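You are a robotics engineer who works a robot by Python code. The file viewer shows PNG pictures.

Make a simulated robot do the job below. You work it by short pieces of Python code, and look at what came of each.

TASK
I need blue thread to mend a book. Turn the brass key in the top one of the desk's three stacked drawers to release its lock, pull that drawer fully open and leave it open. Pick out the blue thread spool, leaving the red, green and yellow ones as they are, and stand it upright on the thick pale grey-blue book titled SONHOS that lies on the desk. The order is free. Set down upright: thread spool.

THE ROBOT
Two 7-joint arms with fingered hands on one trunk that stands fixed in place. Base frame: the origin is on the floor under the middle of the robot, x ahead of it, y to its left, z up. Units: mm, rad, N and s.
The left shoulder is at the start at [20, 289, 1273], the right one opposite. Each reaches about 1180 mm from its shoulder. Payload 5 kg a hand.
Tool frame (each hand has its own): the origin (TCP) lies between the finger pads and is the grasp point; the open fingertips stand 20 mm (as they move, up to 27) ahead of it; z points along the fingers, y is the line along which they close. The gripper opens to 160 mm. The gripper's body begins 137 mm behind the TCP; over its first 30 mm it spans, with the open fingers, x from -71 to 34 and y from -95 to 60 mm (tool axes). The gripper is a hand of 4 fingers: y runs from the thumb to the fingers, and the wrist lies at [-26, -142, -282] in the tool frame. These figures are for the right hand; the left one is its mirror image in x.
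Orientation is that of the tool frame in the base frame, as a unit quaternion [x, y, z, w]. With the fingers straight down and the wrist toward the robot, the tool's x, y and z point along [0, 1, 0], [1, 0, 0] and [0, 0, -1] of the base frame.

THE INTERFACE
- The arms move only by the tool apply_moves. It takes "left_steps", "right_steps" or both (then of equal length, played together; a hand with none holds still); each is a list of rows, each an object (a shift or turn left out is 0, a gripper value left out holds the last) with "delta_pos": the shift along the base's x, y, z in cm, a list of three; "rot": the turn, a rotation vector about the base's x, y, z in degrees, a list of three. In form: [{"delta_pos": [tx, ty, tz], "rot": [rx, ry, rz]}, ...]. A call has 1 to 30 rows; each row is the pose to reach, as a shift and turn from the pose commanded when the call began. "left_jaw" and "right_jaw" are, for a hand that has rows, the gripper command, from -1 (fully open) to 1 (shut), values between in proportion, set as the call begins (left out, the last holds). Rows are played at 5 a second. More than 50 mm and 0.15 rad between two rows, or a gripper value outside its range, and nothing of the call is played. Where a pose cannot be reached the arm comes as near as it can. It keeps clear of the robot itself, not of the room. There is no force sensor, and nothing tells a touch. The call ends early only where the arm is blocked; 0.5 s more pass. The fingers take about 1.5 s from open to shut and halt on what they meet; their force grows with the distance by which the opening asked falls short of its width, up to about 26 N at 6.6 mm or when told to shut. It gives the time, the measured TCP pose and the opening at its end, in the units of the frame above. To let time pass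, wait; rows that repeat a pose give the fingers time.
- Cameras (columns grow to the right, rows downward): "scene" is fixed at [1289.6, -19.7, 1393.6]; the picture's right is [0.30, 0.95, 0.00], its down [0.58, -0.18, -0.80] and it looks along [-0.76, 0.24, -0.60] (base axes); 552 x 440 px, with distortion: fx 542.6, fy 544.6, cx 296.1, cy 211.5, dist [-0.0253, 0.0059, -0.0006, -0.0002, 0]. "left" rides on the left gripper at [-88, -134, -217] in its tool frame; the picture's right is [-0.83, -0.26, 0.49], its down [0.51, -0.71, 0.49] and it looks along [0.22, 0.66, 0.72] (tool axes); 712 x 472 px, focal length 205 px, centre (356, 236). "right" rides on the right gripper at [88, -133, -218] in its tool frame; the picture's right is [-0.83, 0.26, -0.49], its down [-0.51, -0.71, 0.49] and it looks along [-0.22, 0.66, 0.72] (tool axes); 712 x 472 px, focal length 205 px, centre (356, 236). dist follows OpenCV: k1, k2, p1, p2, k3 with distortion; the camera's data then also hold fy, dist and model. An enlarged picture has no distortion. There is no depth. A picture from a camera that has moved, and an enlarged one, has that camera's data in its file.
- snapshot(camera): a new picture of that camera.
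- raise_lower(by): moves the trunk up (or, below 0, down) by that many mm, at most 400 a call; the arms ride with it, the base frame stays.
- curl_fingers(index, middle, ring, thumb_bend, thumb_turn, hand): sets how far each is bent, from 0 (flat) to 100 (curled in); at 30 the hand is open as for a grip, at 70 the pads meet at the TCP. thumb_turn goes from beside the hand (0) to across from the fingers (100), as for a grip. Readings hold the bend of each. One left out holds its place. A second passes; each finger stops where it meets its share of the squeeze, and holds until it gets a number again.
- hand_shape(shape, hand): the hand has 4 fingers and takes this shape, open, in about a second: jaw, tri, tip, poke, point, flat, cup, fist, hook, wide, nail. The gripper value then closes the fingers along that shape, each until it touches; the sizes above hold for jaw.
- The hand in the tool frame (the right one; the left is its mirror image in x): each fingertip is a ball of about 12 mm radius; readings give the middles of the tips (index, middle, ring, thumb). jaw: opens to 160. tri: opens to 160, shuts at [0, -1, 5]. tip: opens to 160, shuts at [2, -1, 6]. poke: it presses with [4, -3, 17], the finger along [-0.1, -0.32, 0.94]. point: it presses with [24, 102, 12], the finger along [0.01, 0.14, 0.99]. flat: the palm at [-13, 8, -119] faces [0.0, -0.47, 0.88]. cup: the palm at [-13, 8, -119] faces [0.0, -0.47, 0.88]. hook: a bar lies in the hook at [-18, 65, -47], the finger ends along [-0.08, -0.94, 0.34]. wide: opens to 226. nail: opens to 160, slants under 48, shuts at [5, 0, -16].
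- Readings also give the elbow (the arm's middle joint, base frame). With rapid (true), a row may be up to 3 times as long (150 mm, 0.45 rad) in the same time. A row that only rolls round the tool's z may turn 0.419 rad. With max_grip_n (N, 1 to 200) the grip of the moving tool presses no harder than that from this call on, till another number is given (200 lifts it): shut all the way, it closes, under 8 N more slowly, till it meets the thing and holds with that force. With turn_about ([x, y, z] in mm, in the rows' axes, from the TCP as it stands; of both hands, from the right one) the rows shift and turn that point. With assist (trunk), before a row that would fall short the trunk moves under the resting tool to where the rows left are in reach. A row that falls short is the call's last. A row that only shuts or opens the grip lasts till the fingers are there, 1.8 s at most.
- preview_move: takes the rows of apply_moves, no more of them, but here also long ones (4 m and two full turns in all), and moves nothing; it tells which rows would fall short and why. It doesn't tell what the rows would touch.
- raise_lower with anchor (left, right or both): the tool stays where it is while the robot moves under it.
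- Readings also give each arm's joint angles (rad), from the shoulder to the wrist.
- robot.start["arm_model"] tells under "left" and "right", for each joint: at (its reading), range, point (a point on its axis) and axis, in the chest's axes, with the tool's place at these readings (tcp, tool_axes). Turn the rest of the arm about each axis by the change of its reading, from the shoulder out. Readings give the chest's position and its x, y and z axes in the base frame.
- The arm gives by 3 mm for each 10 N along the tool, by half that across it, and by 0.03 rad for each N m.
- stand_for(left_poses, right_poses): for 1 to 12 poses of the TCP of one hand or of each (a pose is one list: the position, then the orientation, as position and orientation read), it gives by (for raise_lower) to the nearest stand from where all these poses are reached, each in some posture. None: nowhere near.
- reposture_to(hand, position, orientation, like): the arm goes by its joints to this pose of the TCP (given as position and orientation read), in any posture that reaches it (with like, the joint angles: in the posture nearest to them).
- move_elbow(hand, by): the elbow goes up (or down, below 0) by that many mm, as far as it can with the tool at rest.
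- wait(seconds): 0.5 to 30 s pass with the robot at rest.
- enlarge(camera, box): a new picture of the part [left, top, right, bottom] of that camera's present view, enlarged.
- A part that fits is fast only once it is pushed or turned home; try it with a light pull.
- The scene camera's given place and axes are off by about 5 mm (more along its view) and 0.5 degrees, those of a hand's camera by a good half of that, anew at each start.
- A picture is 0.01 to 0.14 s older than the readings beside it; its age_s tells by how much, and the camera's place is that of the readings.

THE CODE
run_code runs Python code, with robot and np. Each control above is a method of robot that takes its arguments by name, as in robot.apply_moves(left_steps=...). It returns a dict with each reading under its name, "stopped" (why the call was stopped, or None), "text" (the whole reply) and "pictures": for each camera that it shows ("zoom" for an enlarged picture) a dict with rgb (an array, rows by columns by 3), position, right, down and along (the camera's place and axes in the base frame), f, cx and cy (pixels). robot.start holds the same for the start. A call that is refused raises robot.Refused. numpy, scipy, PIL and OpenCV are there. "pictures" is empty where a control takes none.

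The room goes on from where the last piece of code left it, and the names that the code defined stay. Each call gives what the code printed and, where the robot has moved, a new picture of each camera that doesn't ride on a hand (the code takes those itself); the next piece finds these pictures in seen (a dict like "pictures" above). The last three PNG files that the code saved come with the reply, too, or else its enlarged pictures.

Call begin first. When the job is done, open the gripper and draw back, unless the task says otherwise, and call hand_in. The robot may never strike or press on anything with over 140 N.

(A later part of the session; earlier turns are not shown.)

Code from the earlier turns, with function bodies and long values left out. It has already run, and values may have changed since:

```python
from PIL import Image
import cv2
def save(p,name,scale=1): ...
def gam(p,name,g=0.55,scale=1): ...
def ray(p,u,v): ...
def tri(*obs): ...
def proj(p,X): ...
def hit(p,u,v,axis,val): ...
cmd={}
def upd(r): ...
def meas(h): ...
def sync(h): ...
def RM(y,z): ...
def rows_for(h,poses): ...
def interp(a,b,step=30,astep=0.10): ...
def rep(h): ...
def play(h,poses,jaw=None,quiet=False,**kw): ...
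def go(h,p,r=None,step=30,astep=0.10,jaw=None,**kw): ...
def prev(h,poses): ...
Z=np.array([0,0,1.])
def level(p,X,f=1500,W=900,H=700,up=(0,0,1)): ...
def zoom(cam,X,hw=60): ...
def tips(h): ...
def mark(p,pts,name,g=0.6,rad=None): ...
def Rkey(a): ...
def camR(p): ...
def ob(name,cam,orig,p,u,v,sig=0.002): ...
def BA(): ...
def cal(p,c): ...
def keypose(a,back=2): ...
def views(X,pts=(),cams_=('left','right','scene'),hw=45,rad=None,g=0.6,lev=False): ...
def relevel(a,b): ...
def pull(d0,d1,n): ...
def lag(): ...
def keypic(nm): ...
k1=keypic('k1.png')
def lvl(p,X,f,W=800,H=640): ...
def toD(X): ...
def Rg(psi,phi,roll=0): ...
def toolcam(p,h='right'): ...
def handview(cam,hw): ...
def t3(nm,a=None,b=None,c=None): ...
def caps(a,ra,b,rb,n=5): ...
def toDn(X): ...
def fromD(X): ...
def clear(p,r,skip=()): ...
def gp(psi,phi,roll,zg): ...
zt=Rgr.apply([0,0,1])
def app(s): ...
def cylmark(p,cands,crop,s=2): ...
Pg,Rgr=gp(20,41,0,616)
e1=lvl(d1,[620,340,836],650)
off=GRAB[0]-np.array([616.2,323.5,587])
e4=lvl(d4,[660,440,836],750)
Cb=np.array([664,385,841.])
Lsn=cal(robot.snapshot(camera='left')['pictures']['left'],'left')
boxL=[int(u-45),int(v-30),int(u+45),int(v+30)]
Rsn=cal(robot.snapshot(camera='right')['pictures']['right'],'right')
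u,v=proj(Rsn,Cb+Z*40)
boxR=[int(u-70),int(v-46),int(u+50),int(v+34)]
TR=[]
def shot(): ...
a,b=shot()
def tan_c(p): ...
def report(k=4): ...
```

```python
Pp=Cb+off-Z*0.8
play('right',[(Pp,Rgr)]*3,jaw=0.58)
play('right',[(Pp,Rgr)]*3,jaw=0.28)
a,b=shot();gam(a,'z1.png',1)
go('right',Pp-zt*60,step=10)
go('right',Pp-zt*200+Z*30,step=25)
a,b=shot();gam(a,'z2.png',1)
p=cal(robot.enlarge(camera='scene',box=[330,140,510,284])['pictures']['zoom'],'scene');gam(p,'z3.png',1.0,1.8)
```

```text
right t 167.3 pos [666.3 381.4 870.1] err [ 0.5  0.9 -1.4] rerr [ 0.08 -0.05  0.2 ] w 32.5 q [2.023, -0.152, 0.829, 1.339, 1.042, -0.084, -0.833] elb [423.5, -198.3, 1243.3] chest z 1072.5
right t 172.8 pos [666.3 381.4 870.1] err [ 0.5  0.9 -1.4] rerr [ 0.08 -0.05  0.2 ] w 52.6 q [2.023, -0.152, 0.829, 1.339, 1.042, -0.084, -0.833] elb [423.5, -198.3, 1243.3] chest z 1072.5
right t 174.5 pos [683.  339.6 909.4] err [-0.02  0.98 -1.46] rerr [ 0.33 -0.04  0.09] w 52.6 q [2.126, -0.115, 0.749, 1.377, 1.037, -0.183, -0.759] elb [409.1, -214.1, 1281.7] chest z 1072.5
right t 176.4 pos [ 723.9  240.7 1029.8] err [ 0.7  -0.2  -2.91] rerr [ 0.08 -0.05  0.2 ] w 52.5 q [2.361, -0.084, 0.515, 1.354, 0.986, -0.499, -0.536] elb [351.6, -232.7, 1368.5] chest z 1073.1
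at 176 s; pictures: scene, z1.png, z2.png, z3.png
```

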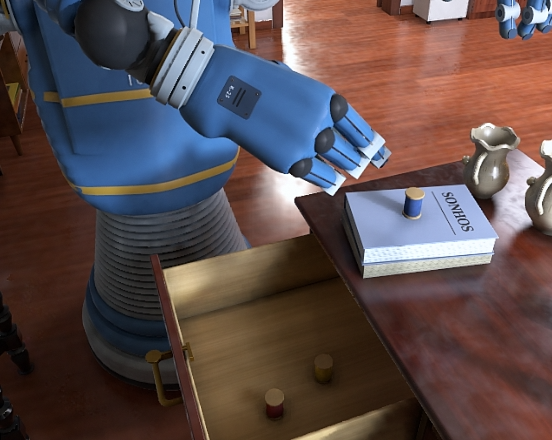

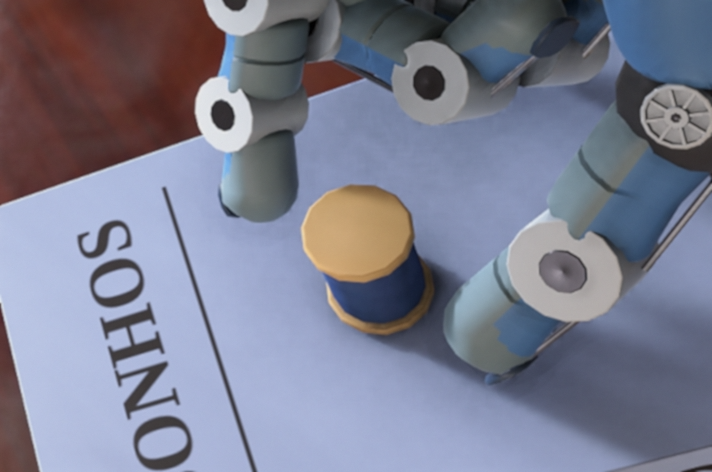

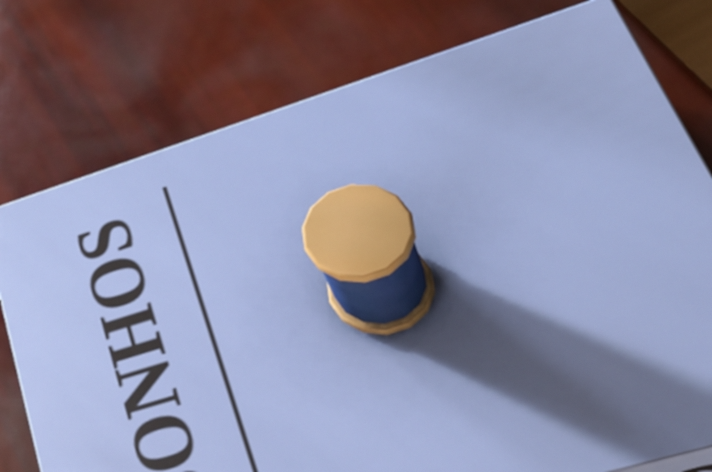

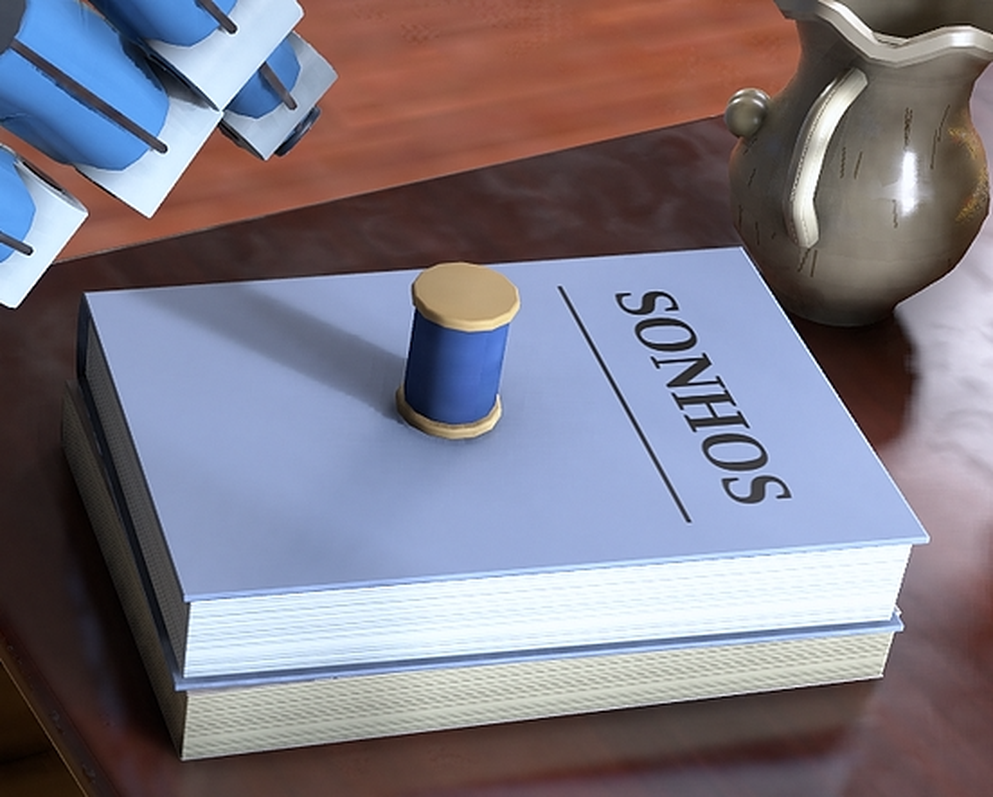

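```python
go('right',np.array([720,60,1030.]),step=30)
r=robot.hand_shape(shape='jaw',hand='right');upd(r)
play('right',[cmd['right']]*3,jaw=-1,max_grip_n=200)
robot.wait(seconds=2)
k3=cal(robot.enlarge(camera='scene',box=[110,315,210,395])['pictures']['zoom'],'scene')
Image.fromarray(((np.hstack([k1['rgb'],k3['rgb']])/255.)**0.6*255).astype(np.uint8)).save('z1.png')
F=cal(robot.snapshot(camera='right')['pictures']['right'],'right');gam(F,'z2.png',0.7,1.5)
F=cal(robot.snapshot(camera='left')['pictures']['left'],'left');gam(F,'z3.png',0.7,1.5)
```

```text
right t 178.9 pos [ 719.4   59.7 1029.1] err [-0.6 -0.3 -0.9] rerr [ 0.29 -0.01  0.22] w 52.5 q [2.428, 0.201, 0.419, 1.545, 0.892, -0.593, -0.672] elb [332.2, -363.8, 1385.2] chest z 1073.2
right t 180.7 pos [ 719.9   58.9 1031. ] err [-0.1 -1.1  1. ] rerr [ 0.16 -0.11  0.16] w 151.0 q [2.428, 0.201, 0.417, 1.543, 0.89, -0.597, -0.67] elb [331.8, -363.7, 1385.2] chest z 1073.2
at 185 s; pictures: scene, z1.png, z2.png, z3.png
```

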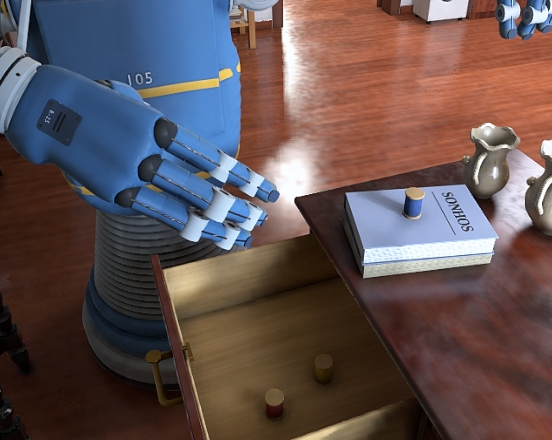

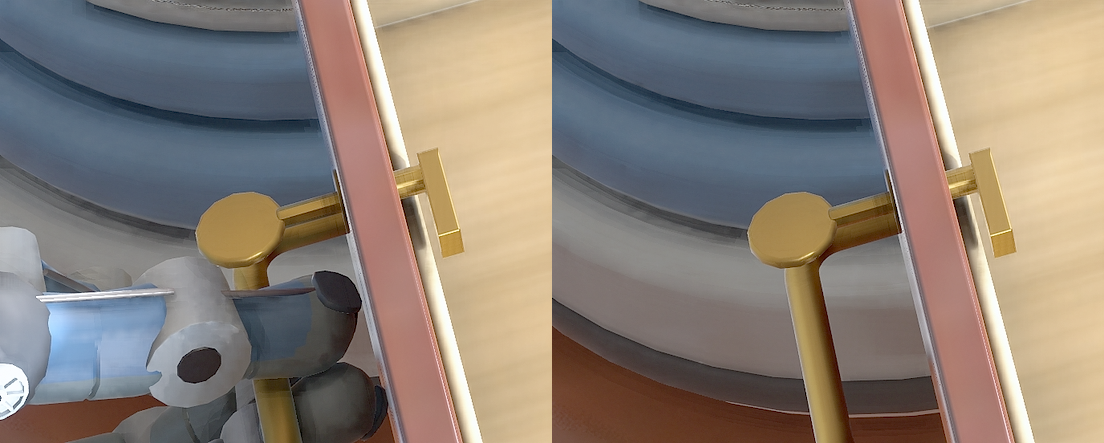

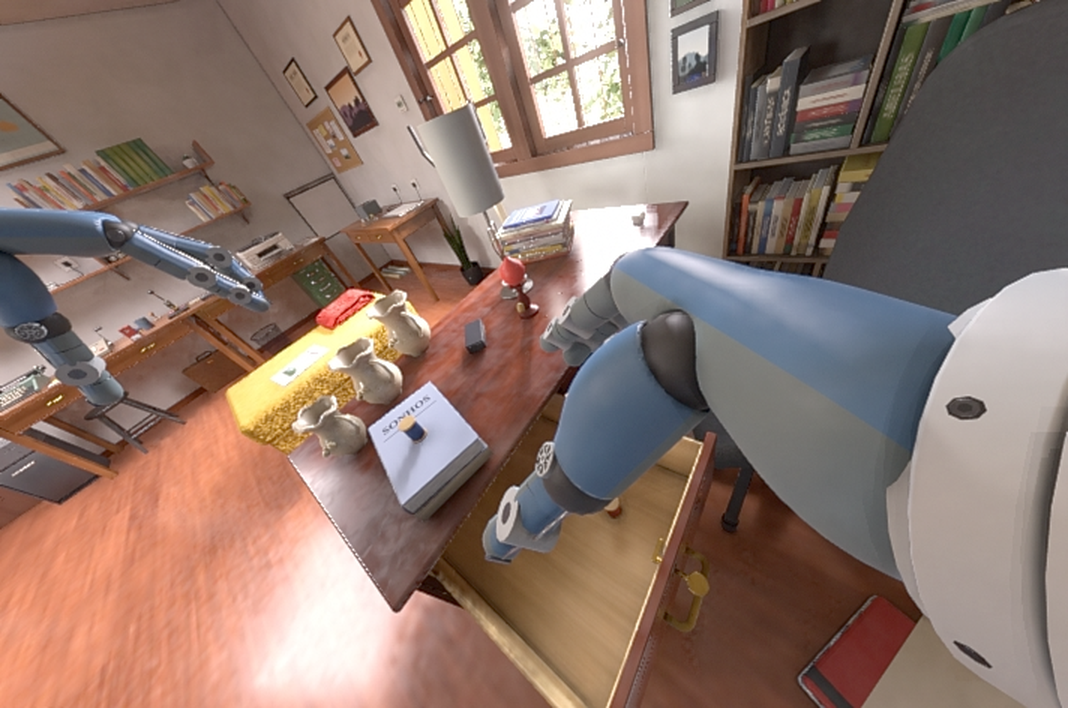

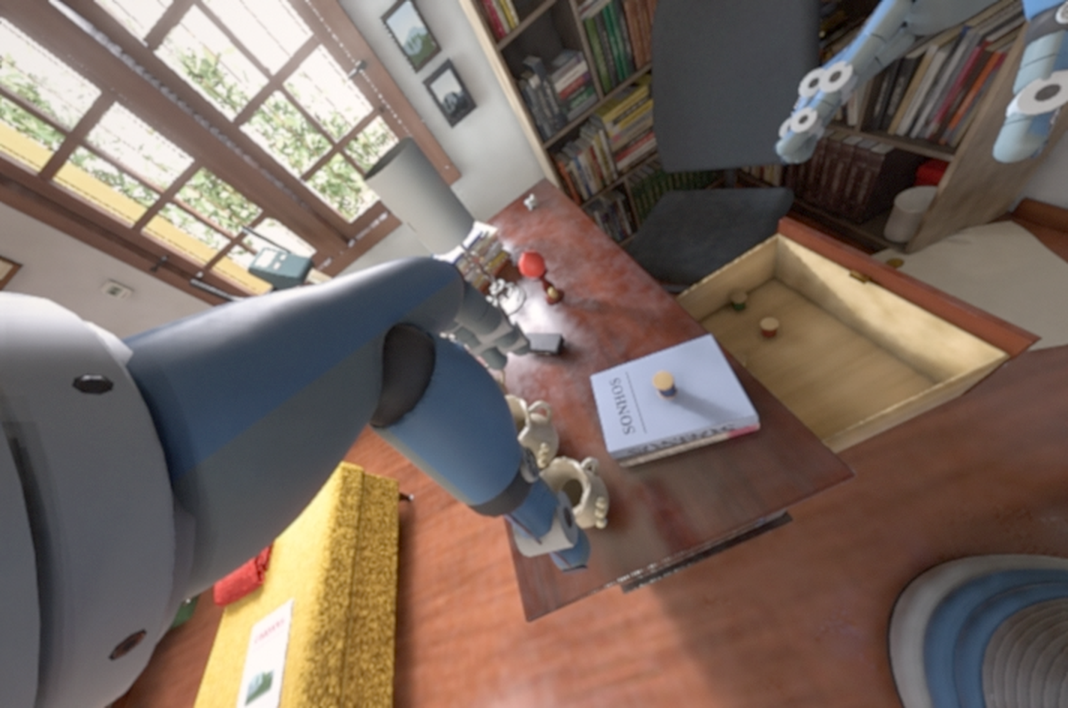

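Request:
hand_in()

```text
Handed in.
```

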